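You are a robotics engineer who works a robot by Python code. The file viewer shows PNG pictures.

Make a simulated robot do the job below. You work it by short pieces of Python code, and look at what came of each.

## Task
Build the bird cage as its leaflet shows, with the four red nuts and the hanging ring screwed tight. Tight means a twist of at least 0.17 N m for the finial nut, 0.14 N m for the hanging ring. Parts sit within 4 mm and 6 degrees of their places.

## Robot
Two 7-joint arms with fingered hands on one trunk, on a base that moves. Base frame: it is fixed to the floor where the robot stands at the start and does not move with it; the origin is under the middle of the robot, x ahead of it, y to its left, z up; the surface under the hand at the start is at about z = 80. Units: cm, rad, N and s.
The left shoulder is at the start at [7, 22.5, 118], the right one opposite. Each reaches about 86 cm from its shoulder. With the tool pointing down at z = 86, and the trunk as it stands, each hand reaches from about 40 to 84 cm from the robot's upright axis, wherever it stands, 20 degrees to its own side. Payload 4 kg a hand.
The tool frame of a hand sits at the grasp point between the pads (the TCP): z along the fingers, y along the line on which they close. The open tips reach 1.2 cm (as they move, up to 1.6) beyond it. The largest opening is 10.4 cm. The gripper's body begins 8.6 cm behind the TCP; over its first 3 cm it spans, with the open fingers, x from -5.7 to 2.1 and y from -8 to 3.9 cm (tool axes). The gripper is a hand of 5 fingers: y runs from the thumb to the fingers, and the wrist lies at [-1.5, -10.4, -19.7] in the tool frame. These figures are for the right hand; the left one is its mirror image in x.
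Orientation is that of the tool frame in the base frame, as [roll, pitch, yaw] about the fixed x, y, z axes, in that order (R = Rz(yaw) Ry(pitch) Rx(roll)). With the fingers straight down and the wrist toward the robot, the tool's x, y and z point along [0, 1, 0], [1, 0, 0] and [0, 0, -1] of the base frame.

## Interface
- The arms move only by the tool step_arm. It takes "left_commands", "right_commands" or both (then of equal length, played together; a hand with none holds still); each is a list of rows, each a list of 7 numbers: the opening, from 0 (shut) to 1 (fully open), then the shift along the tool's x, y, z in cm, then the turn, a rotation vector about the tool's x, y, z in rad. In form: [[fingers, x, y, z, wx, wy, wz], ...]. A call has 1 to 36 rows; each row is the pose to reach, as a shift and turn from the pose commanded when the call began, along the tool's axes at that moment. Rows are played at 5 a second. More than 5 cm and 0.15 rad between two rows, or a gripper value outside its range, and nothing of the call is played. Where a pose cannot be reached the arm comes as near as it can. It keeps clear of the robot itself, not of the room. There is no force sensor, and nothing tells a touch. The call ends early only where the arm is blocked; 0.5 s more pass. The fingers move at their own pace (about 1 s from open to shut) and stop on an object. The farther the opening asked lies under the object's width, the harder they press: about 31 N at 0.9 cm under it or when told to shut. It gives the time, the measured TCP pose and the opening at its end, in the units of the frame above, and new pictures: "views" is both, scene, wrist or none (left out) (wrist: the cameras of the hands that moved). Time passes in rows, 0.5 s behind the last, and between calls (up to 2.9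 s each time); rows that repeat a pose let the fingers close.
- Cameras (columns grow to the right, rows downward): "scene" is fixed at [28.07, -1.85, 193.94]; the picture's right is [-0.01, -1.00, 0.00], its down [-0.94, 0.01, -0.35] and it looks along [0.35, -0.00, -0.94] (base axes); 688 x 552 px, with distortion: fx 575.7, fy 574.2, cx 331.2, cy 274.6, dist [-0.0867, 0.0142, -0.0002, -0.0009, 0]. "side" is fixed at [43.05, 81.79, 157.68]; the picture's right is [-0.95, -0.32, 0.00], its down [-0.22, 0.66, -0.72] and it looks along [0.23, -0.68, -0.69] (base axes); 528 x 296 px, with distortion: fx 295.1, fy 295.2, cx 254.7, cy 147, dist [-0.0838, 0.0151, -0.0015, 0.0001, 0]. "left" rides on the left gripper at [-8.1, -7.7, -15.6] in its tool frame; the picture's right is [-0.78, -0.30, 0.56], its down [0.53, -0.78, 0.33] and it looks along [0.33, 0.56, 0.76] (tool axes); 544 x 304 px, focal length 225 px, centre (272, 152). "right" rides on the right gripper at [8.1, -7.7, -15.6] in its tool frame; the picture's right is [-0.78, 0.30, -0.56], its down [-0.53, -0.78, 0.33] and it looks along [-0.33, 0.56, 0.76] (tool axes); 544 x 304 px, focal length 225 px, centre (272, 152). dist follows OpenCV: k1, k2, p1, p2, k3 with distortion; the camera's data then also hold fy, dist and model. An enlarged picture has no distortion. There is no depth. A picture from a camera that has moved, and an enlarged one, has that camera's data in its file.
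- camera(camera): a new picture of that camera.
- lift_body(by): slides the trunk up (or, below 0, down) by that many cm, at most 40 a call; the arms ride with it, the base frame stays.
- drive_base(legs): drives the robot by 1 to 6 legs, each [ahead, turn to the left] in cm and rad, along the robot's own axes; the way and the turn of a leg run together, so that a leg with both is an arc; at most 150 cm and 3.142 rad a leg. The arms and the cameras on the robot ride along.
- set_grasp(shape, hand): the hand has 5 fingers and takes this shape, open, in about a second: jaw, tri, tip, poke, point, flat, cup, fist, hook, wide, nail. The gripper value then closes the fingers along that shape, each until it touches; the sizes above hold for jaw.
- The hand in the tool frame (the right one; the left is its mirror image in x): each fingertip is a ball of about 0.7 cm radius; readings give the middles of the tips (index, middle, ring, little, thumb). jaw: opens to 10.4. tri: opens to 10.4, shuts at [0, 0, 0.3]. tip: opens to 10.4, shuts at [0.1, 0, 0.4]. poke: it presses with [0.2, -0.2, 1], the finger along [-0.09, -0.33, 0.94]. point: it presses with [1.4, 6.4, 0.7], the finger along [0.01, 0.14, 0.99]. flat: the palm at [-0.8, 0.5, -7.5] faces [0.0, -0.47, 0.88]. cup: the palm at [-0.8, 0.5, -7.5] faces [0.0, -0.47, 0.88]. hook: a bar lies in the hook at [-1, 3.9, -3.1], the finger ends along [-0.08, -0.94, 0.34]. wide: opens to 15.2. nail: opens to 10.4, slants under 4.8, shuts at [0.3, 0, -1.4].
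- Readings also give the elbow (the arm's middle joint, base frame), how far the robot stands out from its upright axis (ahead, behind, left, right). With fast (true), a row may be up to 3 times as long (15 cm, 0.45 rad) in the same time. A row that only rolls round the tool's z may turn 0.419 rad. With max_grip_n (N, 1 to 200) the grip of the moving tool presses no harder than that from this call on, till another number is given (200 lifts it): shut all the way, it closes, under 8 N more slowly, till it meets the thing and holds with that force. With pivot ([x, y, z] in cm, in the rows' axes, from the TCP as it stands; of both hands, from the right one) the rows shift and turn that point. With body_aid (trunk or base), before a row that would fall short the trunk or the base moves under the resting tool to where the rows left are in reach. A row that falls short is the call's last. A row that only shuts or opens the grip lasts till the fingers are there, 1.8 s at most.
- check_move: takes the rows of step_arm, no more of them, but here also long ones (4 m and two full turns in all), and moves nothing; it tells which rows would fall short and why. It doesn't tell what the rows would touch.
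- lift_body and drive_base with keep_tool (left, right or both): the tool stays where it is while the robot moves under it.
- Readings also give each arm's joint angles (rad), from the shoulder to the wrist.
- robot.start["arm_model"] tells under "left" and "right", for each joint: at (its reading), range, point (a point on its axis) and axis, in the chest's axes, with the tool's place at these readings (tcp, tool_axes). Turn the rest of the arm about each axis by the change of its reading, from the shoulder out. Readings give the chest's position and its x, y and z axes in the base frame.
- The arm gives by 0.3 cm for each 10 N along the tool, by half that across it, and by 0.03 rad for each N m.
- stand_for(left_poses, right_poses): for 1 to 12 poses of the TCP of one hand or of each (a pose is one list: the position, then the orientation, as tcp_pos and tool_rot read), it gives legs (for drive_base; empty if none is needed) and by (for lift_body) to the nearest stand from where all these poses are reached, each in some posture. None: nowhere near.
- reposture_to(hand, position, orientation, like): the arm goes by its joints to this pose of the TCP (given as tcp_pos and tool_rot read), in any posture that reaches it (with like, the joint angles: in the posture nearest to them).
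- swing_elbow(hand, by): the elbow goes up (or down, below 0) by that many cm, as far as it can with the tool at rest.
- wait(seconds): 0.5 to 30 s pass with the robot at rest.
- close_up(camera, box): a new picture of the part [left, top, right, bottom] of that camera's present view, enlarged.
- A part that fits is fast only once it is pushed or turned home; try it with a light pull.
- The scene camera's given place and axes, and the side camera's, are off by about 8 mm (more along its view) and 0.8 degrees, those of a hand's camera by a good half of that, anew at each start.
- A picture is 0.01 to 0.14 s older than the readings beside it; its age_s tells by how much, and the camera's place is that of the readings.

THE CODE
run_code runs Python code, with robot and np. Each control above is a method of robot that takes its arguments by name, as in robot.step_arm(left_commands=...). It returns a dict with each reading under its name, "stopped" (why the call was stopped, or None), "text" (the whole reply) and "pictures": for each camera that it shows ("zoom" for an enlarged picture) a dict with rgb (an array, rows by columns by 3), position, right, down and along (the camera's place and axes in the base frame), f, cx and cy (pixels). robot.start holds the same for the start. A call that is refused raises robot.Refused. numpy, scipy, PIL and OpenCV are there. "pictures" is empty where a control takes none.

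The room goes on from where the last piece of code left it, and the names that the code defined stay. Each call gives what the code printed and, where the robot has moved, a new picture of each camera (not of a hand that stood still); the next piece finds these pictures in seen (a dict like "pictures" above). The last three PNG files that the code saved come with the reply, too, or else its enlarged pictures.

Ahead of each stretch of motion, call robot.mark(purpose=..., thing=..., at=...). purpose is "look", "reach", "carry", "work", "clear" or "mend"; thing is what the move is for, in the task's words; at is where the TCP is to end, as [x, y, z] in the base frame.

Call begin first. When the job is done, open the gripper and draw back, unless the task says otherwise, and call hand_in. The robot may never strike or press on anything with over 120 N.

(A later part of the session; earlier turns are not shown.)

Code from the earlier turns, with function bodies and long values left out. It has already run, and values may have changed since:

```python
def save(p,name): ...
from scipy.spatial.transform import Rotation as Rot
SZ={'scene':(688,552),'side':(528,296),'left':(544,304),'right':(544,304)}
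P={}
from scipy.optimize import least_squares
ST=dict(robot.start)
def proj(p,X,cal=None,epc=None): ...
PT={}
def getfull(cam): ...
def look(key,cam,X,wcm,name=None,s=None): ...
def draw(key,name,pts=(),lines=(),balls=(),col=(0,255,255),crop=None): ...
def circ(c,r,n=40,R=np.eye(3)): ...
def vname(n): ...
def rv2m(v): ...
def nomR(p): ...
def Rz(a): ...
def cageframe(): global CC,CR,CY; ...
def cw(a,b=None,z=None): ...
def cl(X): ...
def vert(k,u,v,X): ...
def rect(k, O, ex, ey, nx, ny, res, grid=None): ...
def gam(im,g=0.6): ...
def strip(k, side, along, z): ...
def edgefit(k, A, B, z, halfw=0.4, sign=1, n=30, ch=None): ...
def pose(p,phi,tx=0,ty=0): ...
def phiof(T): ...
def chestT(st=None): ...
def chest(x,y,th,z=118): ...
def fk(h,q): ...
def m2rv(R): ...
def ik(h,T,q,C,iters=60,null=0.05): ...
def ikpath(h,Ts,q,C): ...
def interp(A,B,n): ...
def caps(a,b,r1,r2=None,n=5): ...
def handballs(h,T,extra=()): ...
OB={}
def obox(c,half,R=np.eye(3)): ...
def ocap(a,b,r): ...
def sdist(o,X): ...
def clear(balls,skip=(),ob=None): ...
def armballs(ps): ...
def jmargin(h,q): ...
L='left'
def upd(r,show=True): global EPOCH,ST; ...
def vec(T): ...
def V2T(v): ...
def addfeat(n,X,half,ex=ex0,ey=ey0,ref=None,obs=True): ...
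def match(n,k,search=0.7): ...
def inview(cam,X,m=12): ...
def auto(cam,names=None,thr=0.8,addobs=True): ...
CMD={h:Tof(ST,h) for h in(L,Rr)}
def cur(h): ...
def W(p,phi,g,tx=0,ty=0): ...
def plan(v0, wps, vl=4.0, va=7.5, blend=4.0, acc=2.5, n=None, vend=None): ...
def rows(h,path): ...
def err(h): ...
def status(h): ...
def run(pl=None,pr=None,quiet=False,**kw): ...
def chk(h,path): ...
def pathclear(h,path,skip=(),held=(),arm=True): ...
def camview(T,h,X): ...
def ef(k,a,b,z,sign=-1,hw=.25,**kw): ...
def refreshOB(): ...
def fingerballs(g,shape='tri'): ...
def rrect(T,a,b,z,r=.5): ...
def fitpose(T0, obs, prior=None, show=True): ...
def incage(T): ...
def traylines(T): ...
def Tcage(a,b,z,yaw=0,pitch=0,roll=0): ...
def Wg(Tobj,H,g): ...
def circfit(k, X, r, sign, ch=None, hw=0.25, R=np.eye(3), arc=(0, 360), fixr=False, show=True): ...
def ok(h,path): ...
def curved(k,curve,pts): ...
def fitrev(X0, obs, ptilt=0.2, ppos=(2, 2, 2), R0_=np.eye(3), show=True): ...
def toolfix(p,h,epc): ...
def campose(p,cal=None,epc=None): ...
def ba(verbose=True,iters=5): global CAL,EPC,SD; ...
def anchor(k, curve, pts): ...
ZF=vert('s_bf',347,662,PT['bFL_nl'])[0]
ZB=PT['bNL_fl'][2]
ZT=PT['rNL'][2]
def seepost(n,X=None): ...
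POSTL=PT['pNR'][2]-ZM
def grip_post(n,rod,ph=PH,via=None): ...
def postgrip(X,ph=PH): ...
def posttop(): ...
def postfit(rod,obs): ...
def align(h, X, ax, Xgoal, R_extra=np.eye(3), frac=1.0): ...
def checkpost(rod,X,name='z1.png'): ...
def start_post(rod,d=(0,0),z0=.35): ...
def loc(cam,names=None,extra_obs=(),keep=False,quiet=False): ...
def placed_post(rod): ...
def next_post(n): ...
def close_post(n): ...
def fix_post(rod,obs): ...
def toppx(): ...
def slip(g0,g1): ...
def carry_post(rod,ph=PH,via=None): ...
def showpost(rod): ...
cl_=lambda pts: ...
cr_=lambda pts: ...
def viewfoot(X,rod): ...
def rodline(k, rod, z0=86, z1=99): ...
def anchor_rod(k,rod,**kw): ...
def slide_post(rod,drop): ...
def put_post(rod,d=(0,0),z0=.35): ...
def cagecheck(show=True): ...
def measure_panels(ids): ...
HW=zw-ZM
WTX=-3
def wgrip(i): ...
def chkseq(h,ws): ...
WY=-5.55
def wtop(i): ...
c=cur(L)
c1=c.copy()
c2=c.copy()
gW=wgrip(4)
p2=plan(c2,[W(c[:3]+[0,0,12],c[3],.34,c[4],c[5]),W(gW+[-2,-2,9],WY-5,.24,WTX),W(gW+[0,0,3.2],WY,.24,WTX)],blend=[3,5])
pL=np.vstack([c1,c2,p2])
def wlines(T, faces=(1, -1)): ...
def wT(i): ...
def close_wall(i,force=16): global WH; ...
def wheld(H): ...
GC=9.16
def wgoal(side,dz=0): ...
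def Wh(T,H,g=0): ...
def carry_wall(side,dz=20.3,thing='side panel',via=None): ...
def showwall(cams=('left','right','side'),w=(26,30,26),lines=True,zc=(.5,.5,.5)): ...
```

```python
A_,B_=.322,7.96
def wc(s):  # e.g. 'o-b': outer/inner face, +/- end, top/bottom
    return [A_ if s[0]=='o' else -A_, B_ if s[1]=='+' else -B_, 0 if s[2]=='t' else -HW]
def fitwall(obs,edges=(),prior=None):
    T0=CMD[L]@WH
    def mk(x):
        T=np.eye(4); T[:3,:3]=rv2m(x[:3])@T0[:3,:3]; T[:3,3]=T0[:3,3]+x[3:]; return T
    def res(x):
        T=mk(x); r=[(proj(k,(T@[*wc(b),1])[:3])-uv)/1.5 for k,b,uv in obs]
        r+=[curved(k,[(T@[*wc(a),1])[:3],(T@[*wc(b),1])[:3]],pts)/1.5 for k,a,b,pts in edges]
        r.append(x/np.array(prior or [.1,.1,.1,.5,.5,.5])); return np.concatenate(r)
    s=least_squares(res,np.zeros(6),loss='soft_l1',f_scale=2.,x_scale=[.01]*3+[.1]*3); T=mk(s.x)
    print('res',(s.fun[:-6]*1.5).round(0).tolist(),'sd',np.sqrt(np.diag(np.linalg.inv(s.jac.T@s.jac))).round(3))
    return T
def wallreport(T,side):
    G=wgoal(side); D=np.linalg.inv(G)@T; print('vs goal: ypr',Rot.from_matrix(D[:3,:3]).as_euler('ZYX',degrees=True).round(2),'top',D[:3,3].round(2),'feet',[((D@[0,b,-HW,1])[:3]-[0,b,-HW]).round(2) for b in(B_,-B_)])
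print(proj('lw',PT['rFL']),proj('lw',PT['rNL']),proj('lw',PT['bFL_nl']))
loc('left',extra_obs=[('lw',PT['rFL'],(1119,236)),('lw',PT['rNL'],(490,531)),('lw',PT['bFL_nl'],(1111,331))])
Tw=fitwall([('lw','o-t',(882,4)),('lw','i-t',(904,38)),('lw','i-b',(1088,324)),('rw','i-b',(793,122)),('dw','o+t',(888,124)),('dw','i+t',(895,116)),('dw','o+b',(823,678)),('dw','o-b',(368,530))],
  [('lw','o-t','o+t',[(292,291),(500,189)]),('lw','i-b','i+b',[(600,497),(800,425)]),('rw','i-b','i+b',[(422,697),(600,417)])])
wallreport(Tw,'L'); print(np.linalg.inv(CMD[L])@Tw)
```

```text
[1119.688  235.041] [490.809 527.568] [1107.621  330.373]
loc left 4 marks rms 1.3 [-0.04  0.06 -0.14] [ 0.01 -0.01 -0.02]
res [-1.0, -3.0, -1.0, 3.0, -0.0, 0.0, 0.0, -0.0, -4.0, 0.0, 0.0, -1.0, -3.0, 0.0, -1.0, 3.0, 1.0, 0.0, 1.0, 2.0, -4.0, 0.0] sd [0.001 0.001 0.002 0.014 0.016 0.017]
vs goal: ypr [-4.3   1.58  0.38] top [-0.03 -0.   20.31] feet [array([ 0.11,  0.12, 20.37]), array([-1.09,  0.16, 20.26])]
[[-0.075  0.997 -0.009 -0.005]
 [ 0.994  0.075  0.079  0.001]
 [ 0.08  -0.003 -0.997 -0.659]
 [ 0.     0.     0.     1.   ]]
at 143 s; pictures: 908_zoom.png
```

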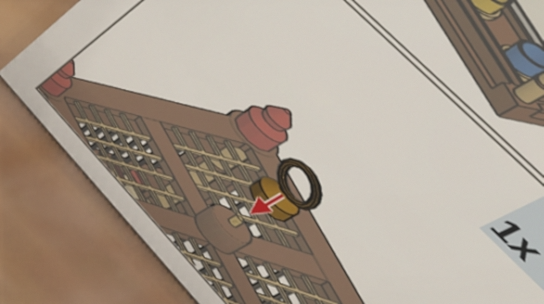

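```python
WH=np.linalg.inv(CMD[L])@Tw
def lower_wall(side,dz=2.7):
    c=cur(L); v=Wh(wgoal(side,dz),WH); m=v.copy(); m[2]=c[2]-7
    pL=plan(c,[m,v],vl=2.0,va=1.5,acc=3,blend=2); pathclear(L,pL,skip=['table'],held=wheld(WH))
    if ok(L,pL): run(np.vstack([pL,pL[-1:],pL[-1:],pL[-1:]])); print(ST['left_fingertips']); return True
def showfeet(side,spec):
    loc('left',quiet=True); loc('right',quiet=True); T=CMD[L]@WH; G=wgoal(side); ims=[]
    for i,(cam,end,w) in enumerate(spec):
        X=(T@[0,end*B_,-HW,1])[:3]; k='f%d'%i; look(k,cam,X,w,s=1.25 if cam!='scene' else 1)
        im=draw(k,None,lines=wlines(T)); h_,w_=im.shape[:2]; y0=(h_-370)//2; x0=(w_-660)//2
        P[k]['off']=(x0-660*(i%2),y0-370*(i//2)); ims.append(im[y0:y0+370,x0:x0+660])
    while len(ims)%2: ims.append(0*ims[0])
    save(np.vstack([np.hstack(ims[i:i+2]) for i in range(0,len(ims),2)]),'z1.png')
def mo(i,u,v): o=P['f%d'%i]['off']; return (u+o[0],v+o[1])
if lower_wall('L'): showfeet('L',[('left',-1,7),('left',1,7),('right',-1,7),('right',1,7),('side',-1,7),('side',1,7),('scene',-1,7),('scene',1,7)])
```

```text
rows 12 hand (5.4, 'rodNL', 54, 11) arm (17.3, 'rodNR', 0, 11) held (0.6, 'PostNL', 80, 2)
left t=145.7 tcp [ 62.51 -13.83 100.11  82.63  -4.5   -0.52] err [ 0.    0.08 -0.2  -0.05 -0.01 -0.15] open 0.1 elbow [53.26, 4.17, 126.37] q [1.848, -0.08, -1.976, 1.164, 1.805, -2.004, 2.859] chest z 118.06
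[[-0.91, 0.51, 0.39], [0.86, 0.69, 0.43], [2.62, -0.33, -6.52], [3.72, -0.53, -7.09], [0.11, -1.04, 0.36]]
loc left no marks
at 146 s; pictures: scene, left, side, z1.png
```

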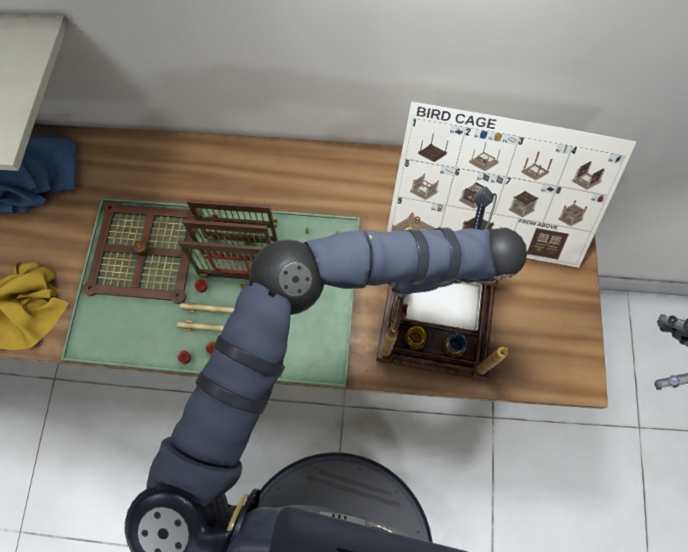

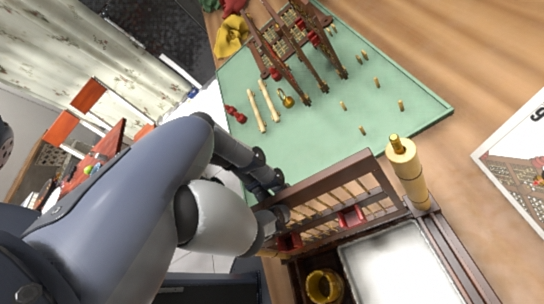

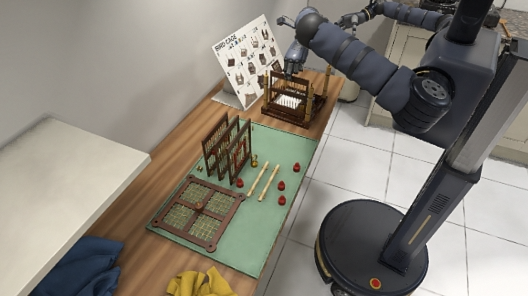

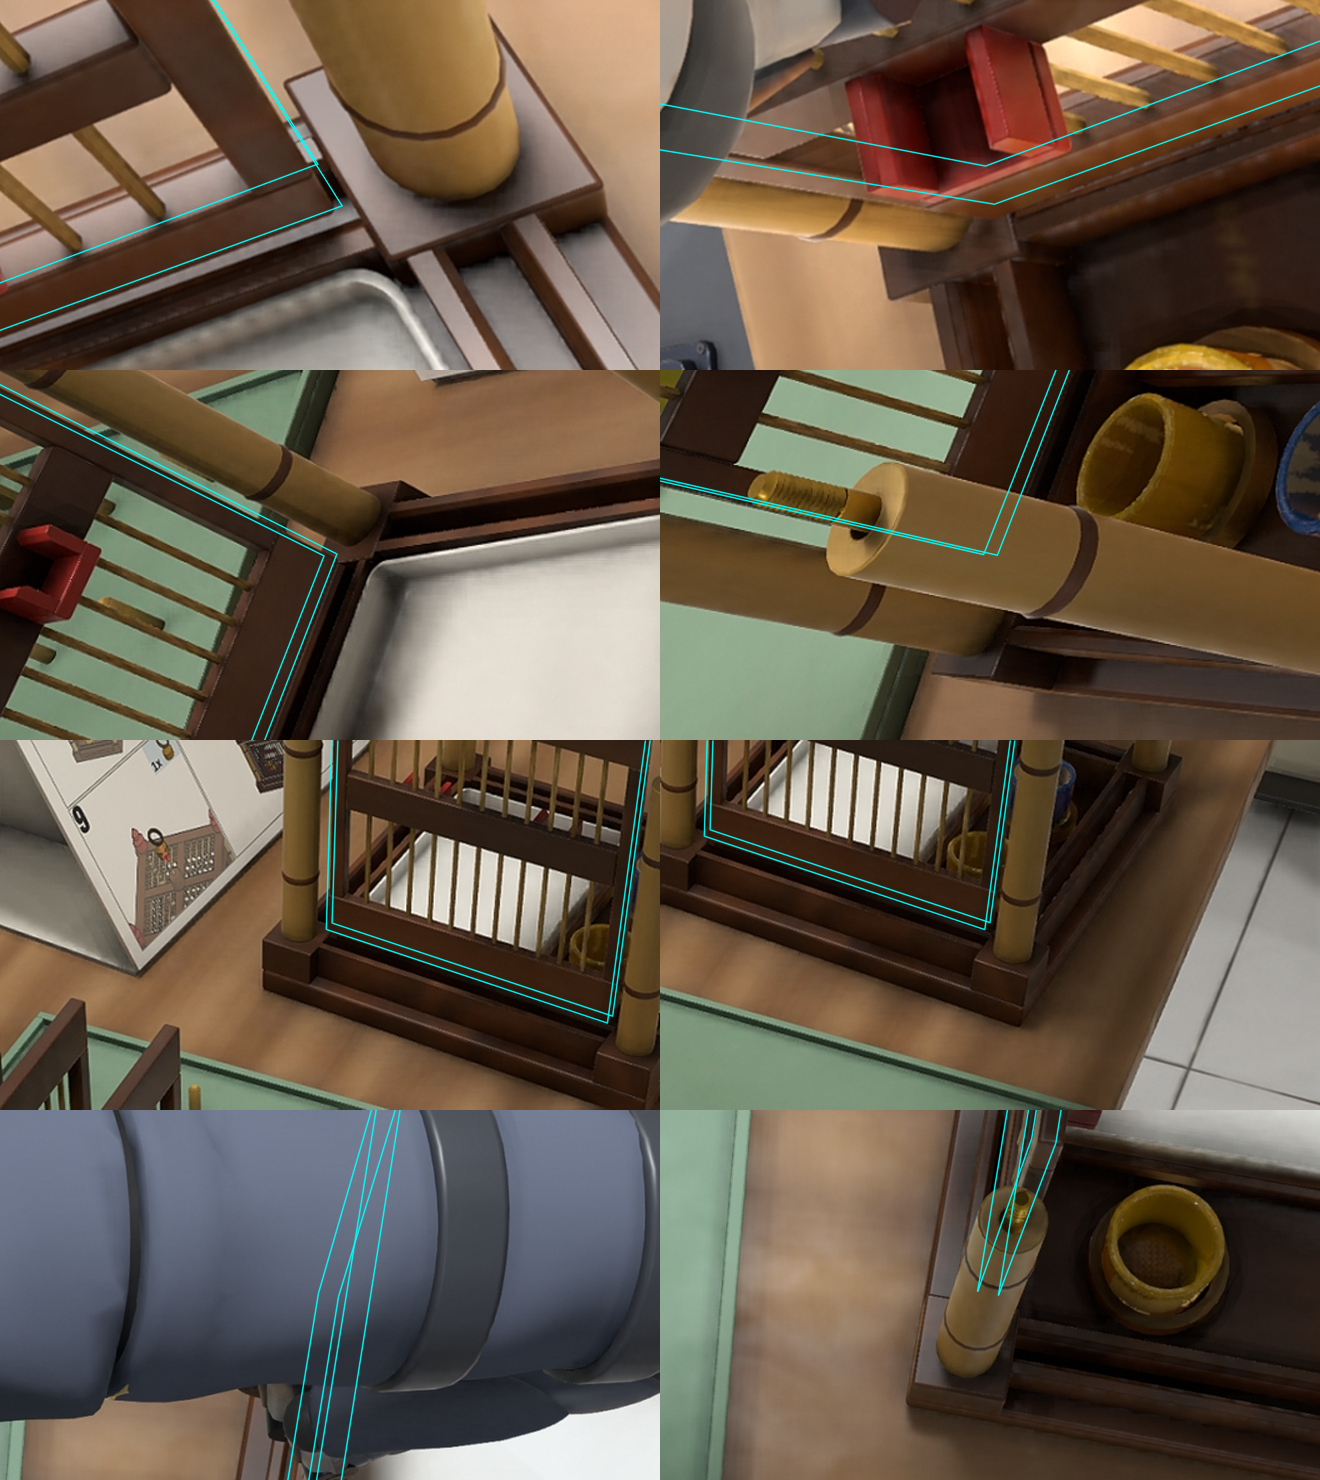

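```python
def tiles(spec,name='z1.png',g=.6,lines=None):
    # spec: (camera, point, width cm); tiles of 660x370, two a row
    ims=[]
    for i,(cam,X,w) in enumerate(spec):
        k='f%d'%i; p=getfull(cam); R,t=campose(p); d=((np.array(X)-t)@R)[2]; W_=SZ[cam][0]
        wpx=max(w*p['f']/d,W_/6.5); s=660/W_*wpx/(w*p['f']/d)
        look(k,cam,X,w,s=round(s*8)/8); P[k]['rgb']=gam(P[k]['rgb'],g); im=draw(k,None,lines=lines or []); uv=proj(k,X)
        im=np.pad(im,((400,400),(400,400),(0,0))); x0=int(uv[0])-330; y0=int(uv[1])-185
        P[k]['off']=(x0-660*(i%2),y0-370*(i//2)); ims.append(im[y0+400:y0+770,x0+400:x0+1060])
    while len(ims)%2: ims.append(0*ims[0])
    save(np.vstack([np.hstack(ims[i:i+2]) for i in range(0,len(ims),2)]),name)
T=CMD[L]@WH; pw=lambda s:(T@[*wc(s),1])[:3]
tiles([('left',pw('i-b')+[.5,0,0],7),('left',pw('i+b'),7),('right',pw('i-b'),8),('left',pw('i-t'),7),('side',pw('o+b'),12),('side',pw('o+t'),12)])
```

```text
at 146 s; pictures: z1.png
```

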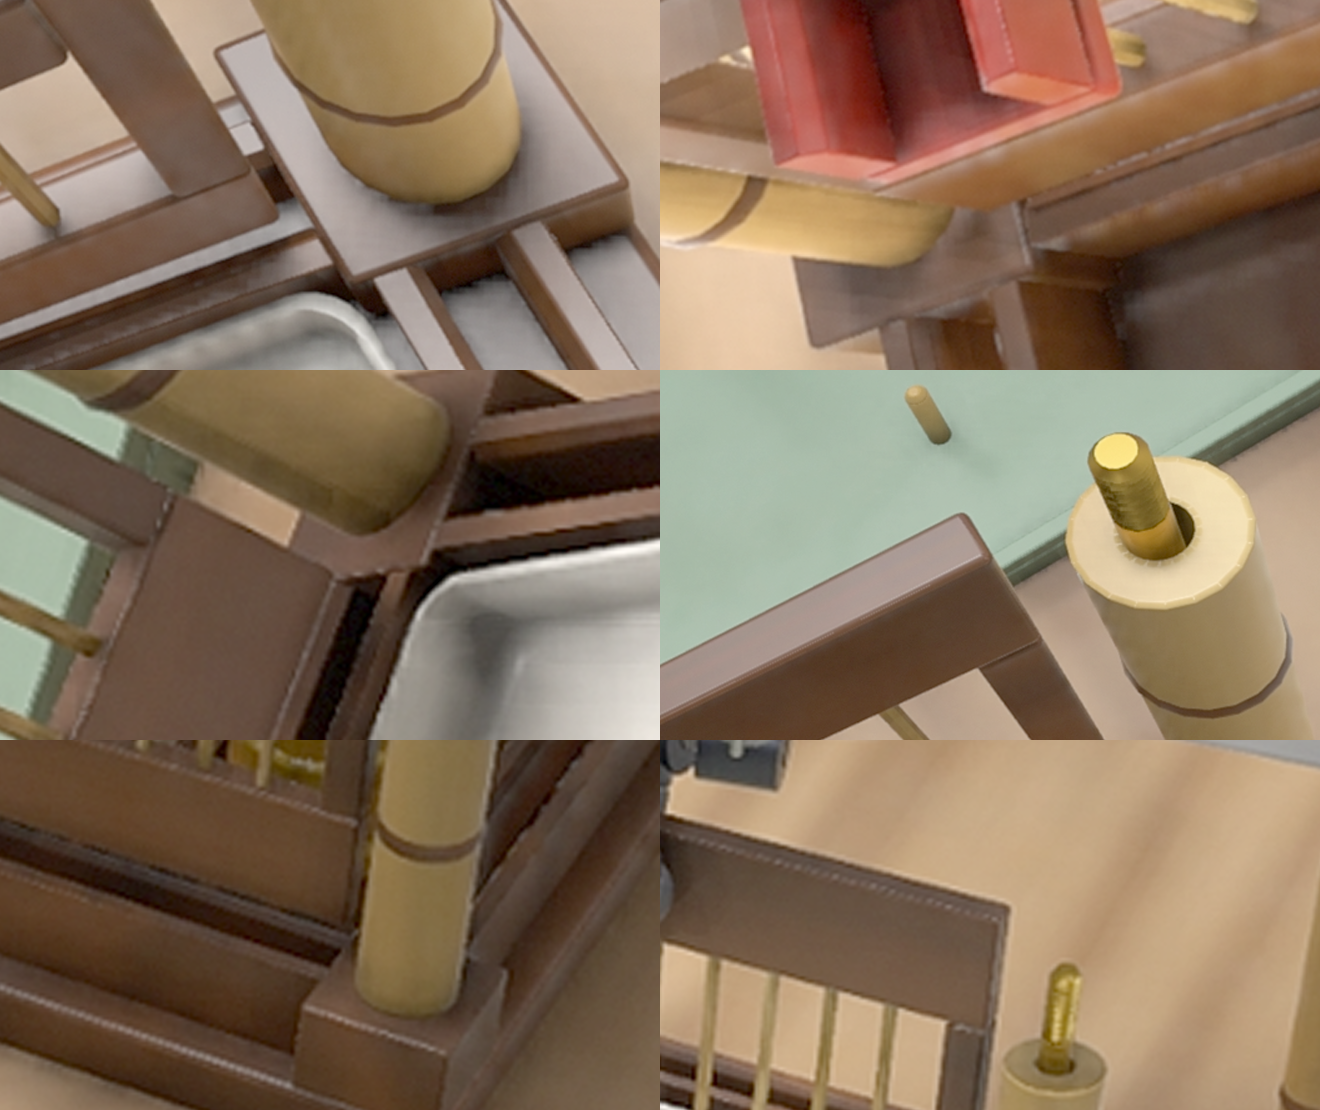

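```python
def eo(i,n,u,v): return ('f%d'%i,PT[n],mo(i,u,v))
def wo(i,s,u,v): return ('f%d'%i,s,mo(i,u,v))
loc('left',extra_obs=[eo(0,'bFL_nl',213,49),eo(0,'bFL_nr',350,285),eo(0,'bFL_fr',629,184),eo(1,'bNL_nr',812,347),eo(1,'bNL_fr',1030,268),eo(3,'rFL',1116,451)])
print(proj('f2',PT['bFL_nr'])-mo(2,425,568))
Tw=fitwall([wo(0,'i-b',278,217),wo(1,'i+b',988,209),wo(2,'i-b',333,572),wo(3,'o-t',962,512),wo(3,'i-t',992,556),wo(4,'o+b',343,930),wo(5,'o+t',1002,918),wo(5,'i+t',1010,906)])
wallreport(Tw,'L')
```

```text
loc left 5 marks rms 1.4 [-0.03  0.05 -0.05] [-0.    0.01 -0.06]
[ 0.674 -5.755]
res [-0.0, -4.0, -3.0, 1.0, 1.0, -1.0, 0.0, -0.0, -1.0, 3.0, -0.0, -6.0, -5.0, 5.0, -0.0, 0.0] sd [0.001 0.001 0.002 0.011 0.017 0.02 ]
vs goal: ypr [ 0.85 -0.08  0.37] top [-0.11  0.03  2.61] feet [array([-0.21,  0.14,  2.66]), array([0.03, 0.14, 2.55])]
at 146 s; pictures: none, as the robot has not moved
```

```python
def start_wall(side,Tw):
    global WH
    WH=np.linalg.inv(CMD[L])@Tw
    pL=np.array([Wh(wgoal(side,dz),WH) for dz in(2.4,2.25,2.2,2.05,1.8,1.5,1.1,.7)]); pL[0]=(pL[0]+cur(L))/2
    run(pL); print(ST['left_fingertips']); loc('left',quiet=True); loc('right',quiet=True)
    T=CMD[L]@WH; pw=lambda s:(T@[*wc(s),1])[:3]
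    return T,pw
T,pw=start_wall('L',Tw)
tiles([('left',pw('i-b')+[.5,0,1],8),('left',pw('i+b')+[0,0,1],8),('right',pw('i-t'),10),('side',pw('o+t'),14)],lines=wlines(T))
```

```text
left t=147.8 tcp [ 62.51 -13.65  98.35  82.12  -4.56  -0.63] err [-0.06  0.16 -0.06  0.15  0.22  0.18] open 0.1 elbow [54.05, 4.42, 124.49] q [1.787, -0.066, -1.944, 1.175, 1.737, -2.009, 2.873] chest z 118.08
[[-0.91, 0.51, 0.39], [0.86, 0.69, 0.43], [2.62, -0.33, -6.52], [3.72, -0.53, -7.09], [0.11, -1.04, 0.36]]
loc left no marks
at 148 s; pictures: scene, left, side, z1.png
```

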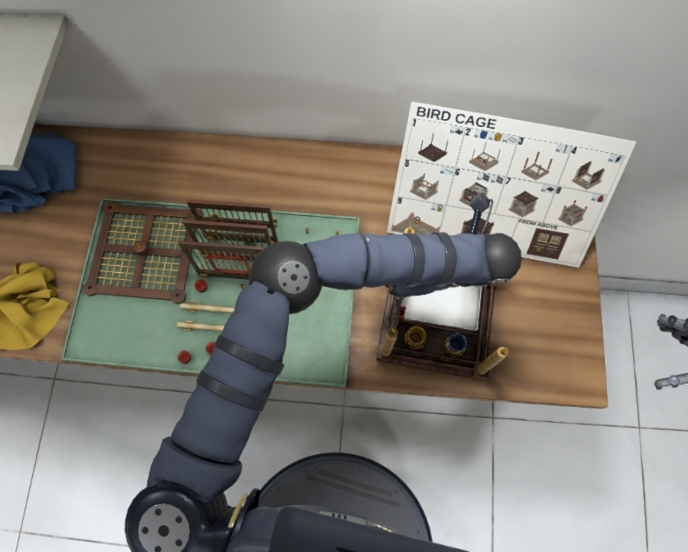

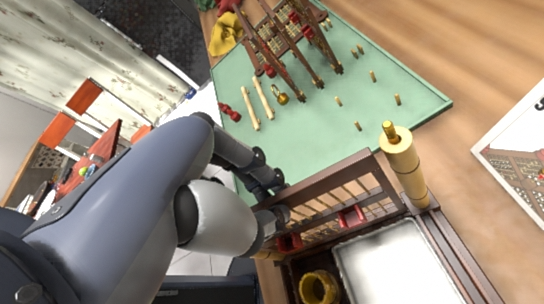

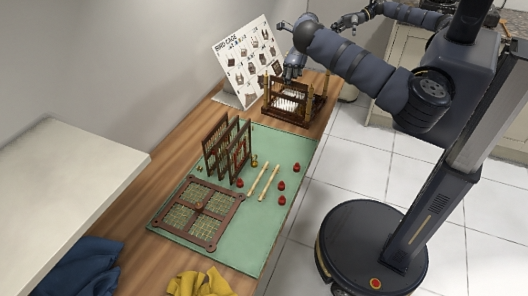

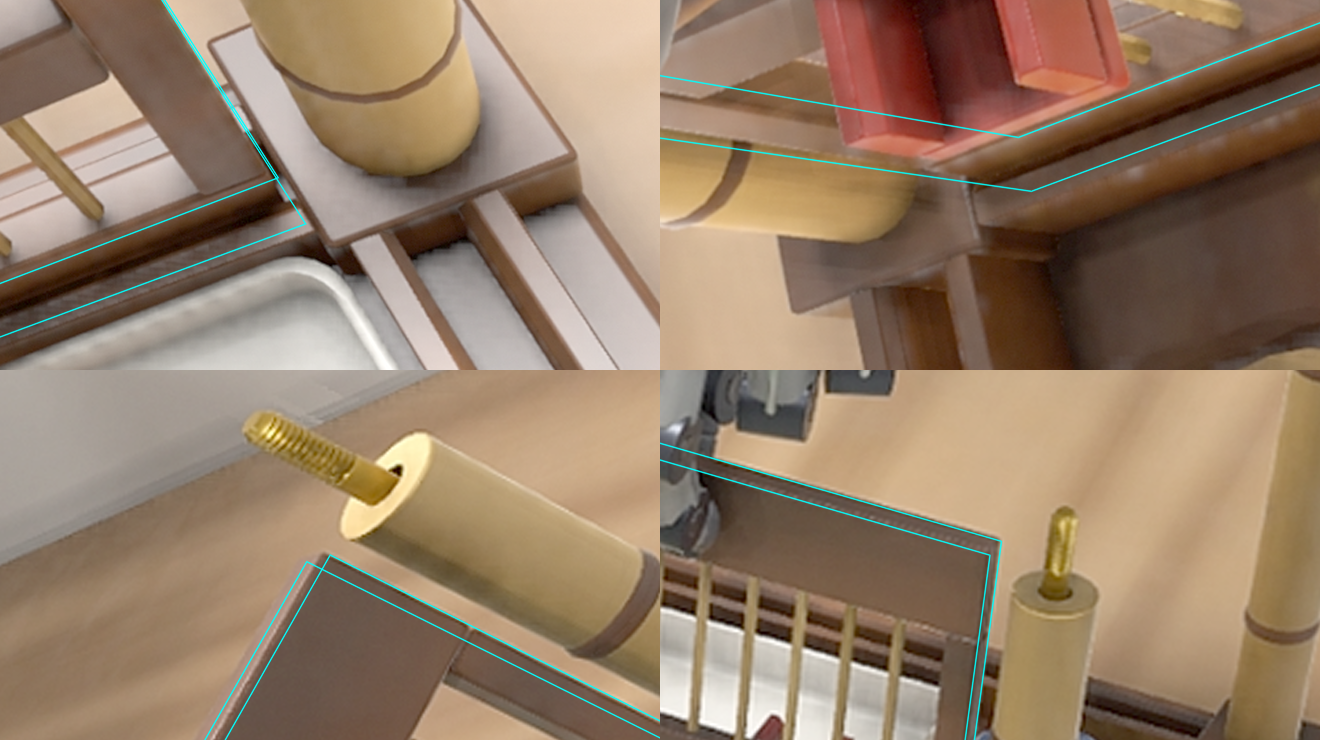

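```python
def seat_wall(side):
    pL=np.array([Wh(wgoal(side,dz),WH) for dz in(.35,.05,-.15,-.15)]); e=pL[-1].copy(); e[2]+=.1
    a=e.copy(); a[6]=.12; b=e.copy(); b[6]=.2
    robot.mark(purpose='work',thing='panel',at=list(map(float,e[:3]))); run(np.vstack([pL,e,a,b])); print(ST['left_fingertips'])
    loc('left',quiet=True); loc('right',quiet=True); G=wgoal(side); OB['W'+side]=obox(G[:3,3]-[0,0,8.4],[.35,7.95,8.4],G[:3,:3])
    return G,lambda s:(G@[*wc(s),1])[:3]
G,pw=seat_wall('L')
tiles([('left',pw('i-t'),8),('scene',pw('i+t'),8),('right',pw('i-t'),10),('side',pw('o+t'),14)],lines=wlines(G))
```

```text
left t=150.3 tcp [ 62.62 -13.81  97.51  82.12  -4.45  -0.63] err [ 0.05 -0.   -0.15  0.03  0.23  0.18] open 2.11 elbow [53.68, 4.38, 124.42] q [1.773, -0.07, -1.95, 1.169, 1.73, -2.0, 2.875] chest z 118.08
[[-0.96, 1.64, 0.38], [0.91, 1.66, 0.44], [2.52, -0.61, -5.55], [3.6, -0.8, -6.17], [0.0, -1.8, 0.24]]
loc left no marks
at 150 s; pictures: scene, left, side, z1.png
```

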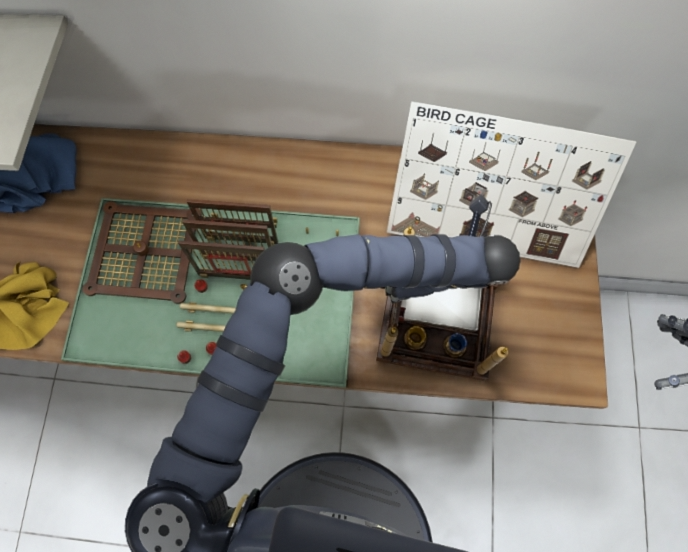

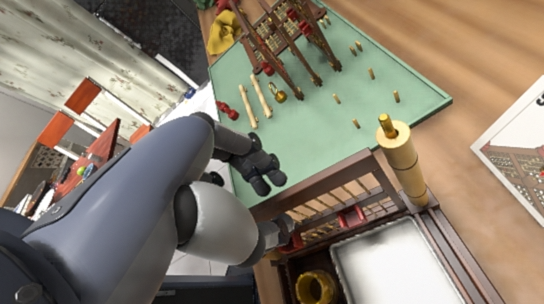

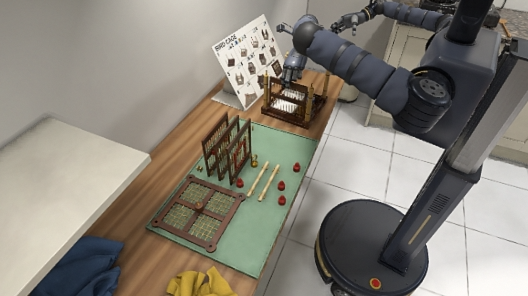

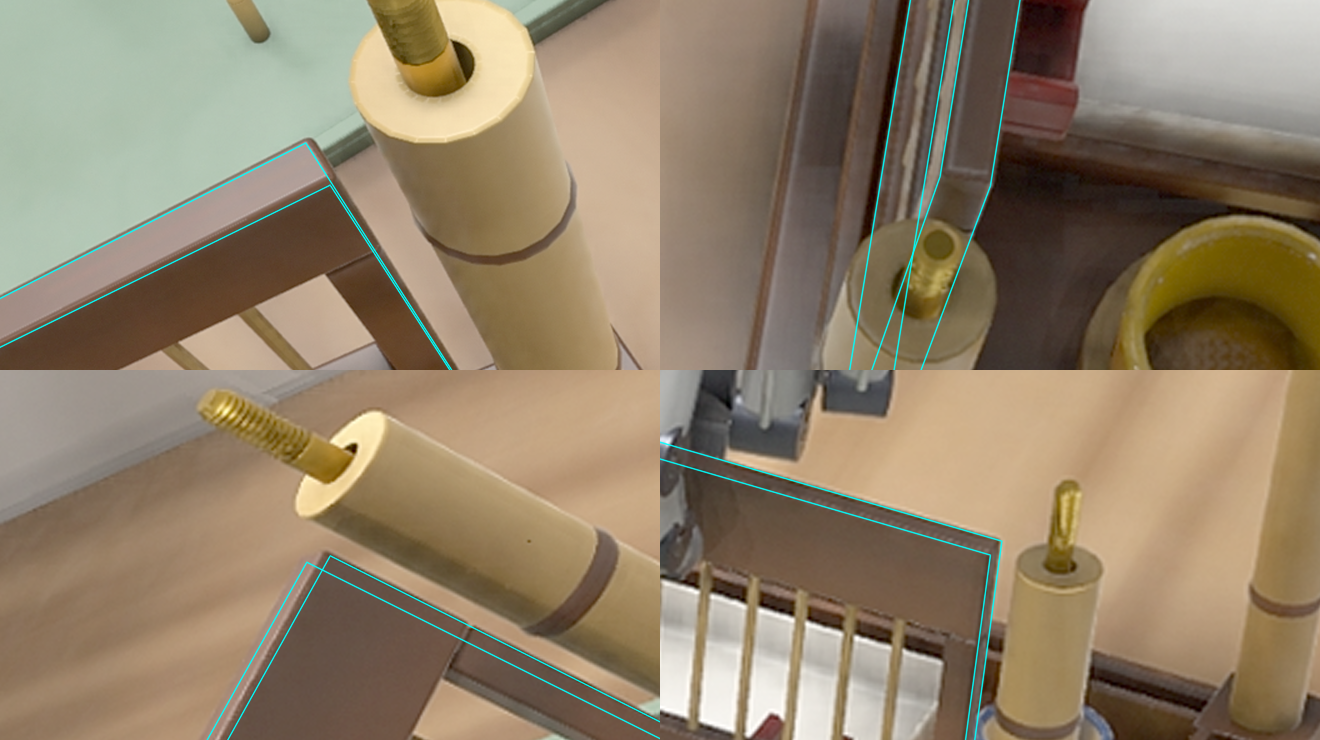

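```python
def next_wall(i,thing,up=8.5,via=()):
    c=cur(L); gW=wgrip(i); u=c.copy(); u[2]+=up; u[6]=.24
    pL=plan(c,[u,*via,W(gW+[-.5,-1,8.5],WY,.24,WTX),W(gW+[0,0,3.2],WY,.24,WTX)],blend=[2.5]+[8]*len(via)+[4]); pathclear(L,pL[2:],skip=['table'])
    if ok(L,pL):
        robot.mark(purpose='reach',thing=thing,at=list(map(float,gW))); run(pL); T=wT(i); pw=lambda s:(T@[*wc(s),1])[:3]
        tiles([('left',pw('i-t'),14),('scene',pw('i-t'),14)],lines=wlines(T))
next_wall(3,'side panel')
```

```text
rows 15 hand (1.9, 'w3', 58, 14) arm (17.5, 'w1', 0, 14) held (99,)
left t=154.1 tcp [ 78.53  18.17 100.26  -5.49  -2.84   0.  ] err [-0.15  0.12 -0.01  0.02  0.16  0.06] open 2.52 elbow [45.51, 42.27, 123.52] q [2.056, 1.178, -2.135, 1.787, 1.161, -0.96, 0.972] chest z 117.91
at 154 s; pictures: scene, left, side, z1.png
```

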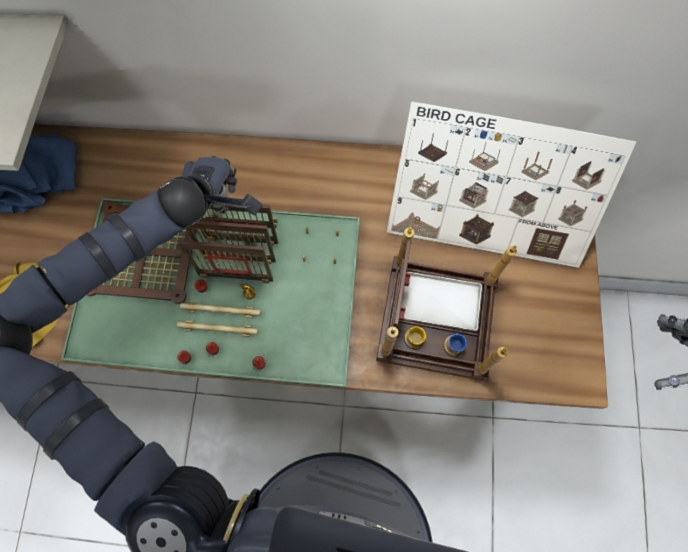

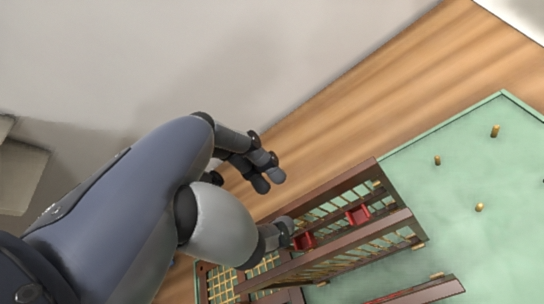

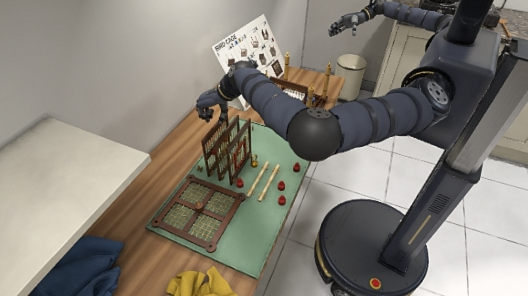

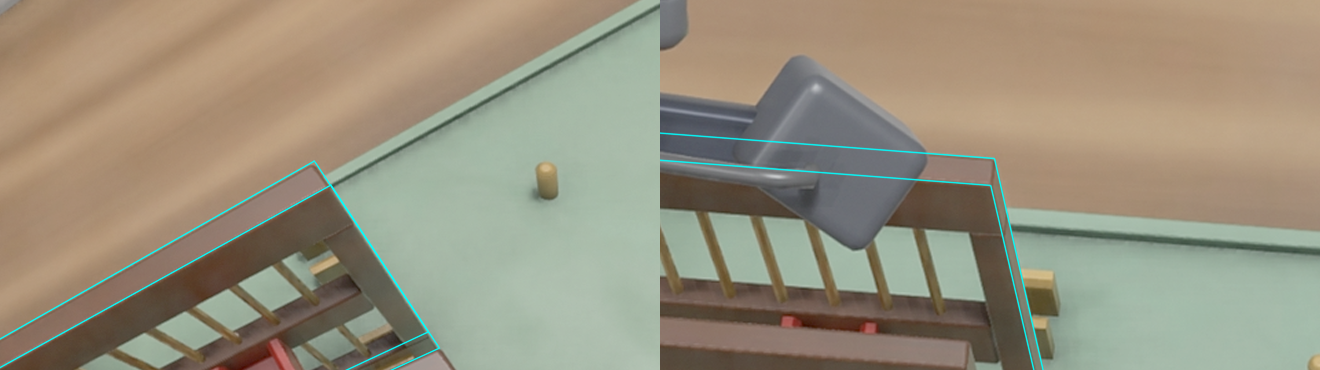

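```python
WH1=WH.copy()
if close_wall(3) and carry_wall('R'):
    upd(robot.wait(seconds=0.5)); loc('left'); loc('right'); T=CMD[L]@WH; pw=lambda s:(T@[*wc(s),1])[:3]
    tiles([('left',pw('i-t'),12),('left',pw('i-b'),12),('left',pw('i+b'),12),('right',pw('o-b'),10),('right',pw('o+b'),10),('scene',pw('i-b'),12)])
    print({s:proj('f%d'%i,pw(s)).round(0)-P['f%d'%i]['off'] for i,s in enumerate(['i-t','i-b','i+b','o-b','o+b','i-b'])})
```

```text
left t=156.9 tcp [78.67 18.18 97.02 -5.37 -2.84  0.  ] err [-0.01  0.13 -0.05  0.02  0.16  0.18] open 0.16 elbow [46.22, 42.29, 122.49] q [1.983, 1.175, -2.145, 1.785, 1.087, -0.902, 1.028] chest z 117.91
[[-0.81, 0.74, 0.4], [0.81, 0.72, 0.45], [2.51, -0.66, -5.94], [3.59, -0.64, -6.49], [0.06, -0.9, 0.27]]
rows 31 hand (2.7, 'w2', 58, 0) arm (16.6, 'w1', 0, 0) held (2.0, 'rodNR', 8, 30)
left t=163.8 tcp [  58.73  -31.9   117.91 -101.4    -2.96    0.  ] err [-0.11  0.01 -0.01  0.04 -0.01  0.11] open 0.03 elbow [54.03, 7.71, 129.0] q [1.906, 0.035, -1.491, 1.03, 2.112, -1.18, -0.452] chest z 118.08
[[-0.92, 0.65, 0.41], [0.75, 0.75, 0.38], [2.7, -0.5, -6.64], [3.75, -0.65, -6.97], [0.06, -0.9, 0.27]]
loc left 1 marks rms 0.1 [-0.   -0.09  0.04] [0.04 0.01 0.02]
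loc right 10 marks rms 0.2 [-0.05  0.04 -0.01] [-0.01 -0.04  0.  ]
{'i-t': array([330., 185.]), 'i-b': array([990., 925.]), 'i+b': array([330., 556.]), 'o-b': array([990., 556.]), 'o+b': array([331., 926.])}
at 164 s; pictures: scene, left, side, z1.png
```

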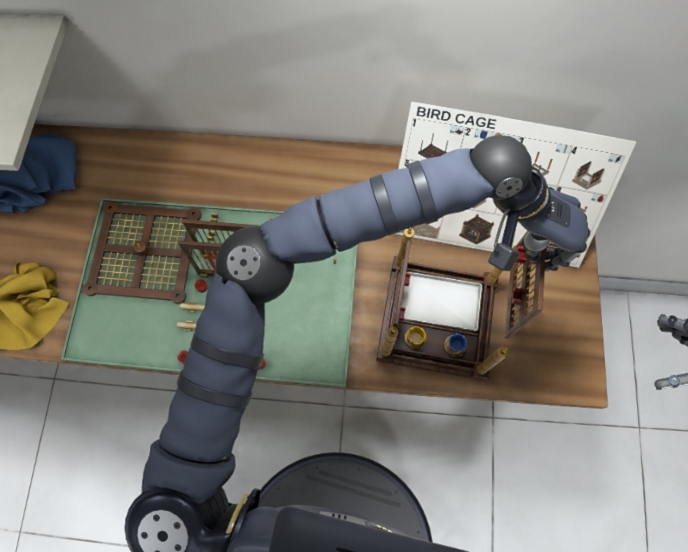

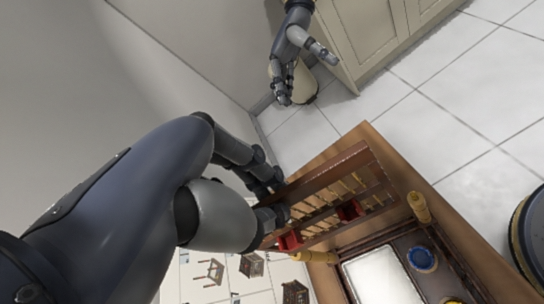

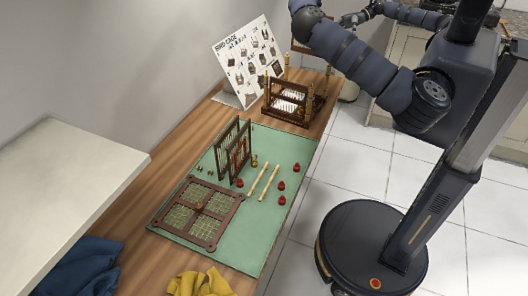

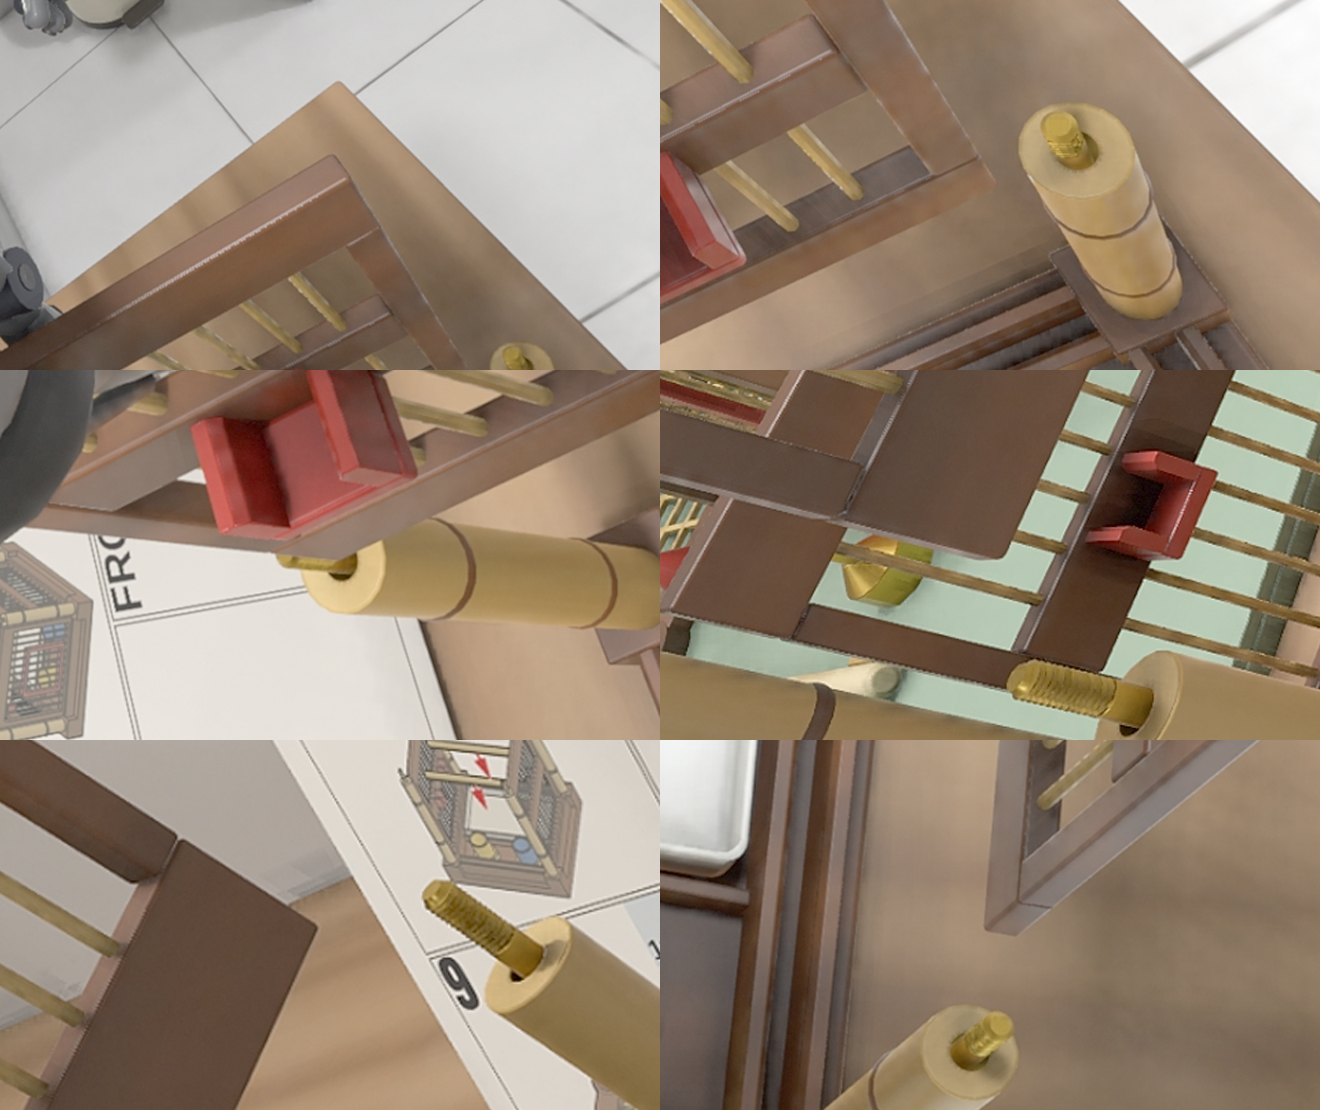

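```python
loc('left',extra_obs=[eo(1,'rNR',1061,123),eo(1,'bNR_fr',1051,256),eo(1,'bNR_fl',1118,351),eo(1,'bNR_nl',1229,303)])
Tw=fitwall([wo(0,'o-t',334,154),wo(0,'i-t',349,177),wo(1,'i-b',996,186),wo(2,'i+b',334,560),wo(3,'o-b',1003,559),wo(4,'o+b',318,927),wo(5,'i-b',985,929),wo(5,'o-b',1013,936)])
wallreport(Tw,'R'); WH=np.linalg.inv(CMD[L])@Tw
if lower_wall('R'):
    loc('left'); loc('right'); T=CMD[L]@WH; pw=lambda s:(T@[*wc(s),1])[:3]
    tiles([('left',pw('i-t'),8),('left',pw('i-b'),8),('left',pw('i+b'),8),('right',pw('o-b'),9),('right',pw('o+b'),9),('scene',pw('i-b'),9),('right',pw('o+t'),9),('right',pw('o-t'),9)])
```

```text
loc left 5 marks rms 1.3 [ 0.11 -0.13 -0.15] [ 0.11  0.   -0.02]
res [-1.0, -2.0, 3.0, 1.0, -0.0, -0.0, -1.0, 2.0, -1.0, 2.0, 3.0, 0.0, -2.0, -0.0, 4.0, -1.0] sd [0.002 0.001 0.002 0.021 0.032 0.018]
vs goal: ypr [0.33 0.08 1.  ] top [-0.09 -0.31 20.22] feet [array([-0.16, -0.02, 20.36]), array([-0.07, -0.02, 20.08])]
rows 12 hand (5.3, 'rodFR', 54, 11) arm (14.1, 'rodNL', 3, 11) held (0.6, 'PostNR', 8, 2)
left t=167.4 tcp [  59.05  -32.06  100.37 -101.92   -3.19   -1.03] err [-0.07  0.   -0.03 -0.09  0.06 -0.07] open 0.0 elbow [55.92, 9.16, 120.42] q [1.637, 0.096, -1.641, 1.201, 1.979, -0.901, -0.489] chest z 118.12
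[[-1.03, 0.72, 0.36], [0.75, 0.75, 0.38], [2.7, -0.5, -6.64], [3.75, -0.65, -6.97], [-0.08, -0.97, 0.31]]
loc left no marks
loc right 10 marks rms 0.2 [-0.05  0.05 -0.01] [-0.01 -0.05  0.  ]
at 167 s; pictures: scene, left, side, z1.png
```

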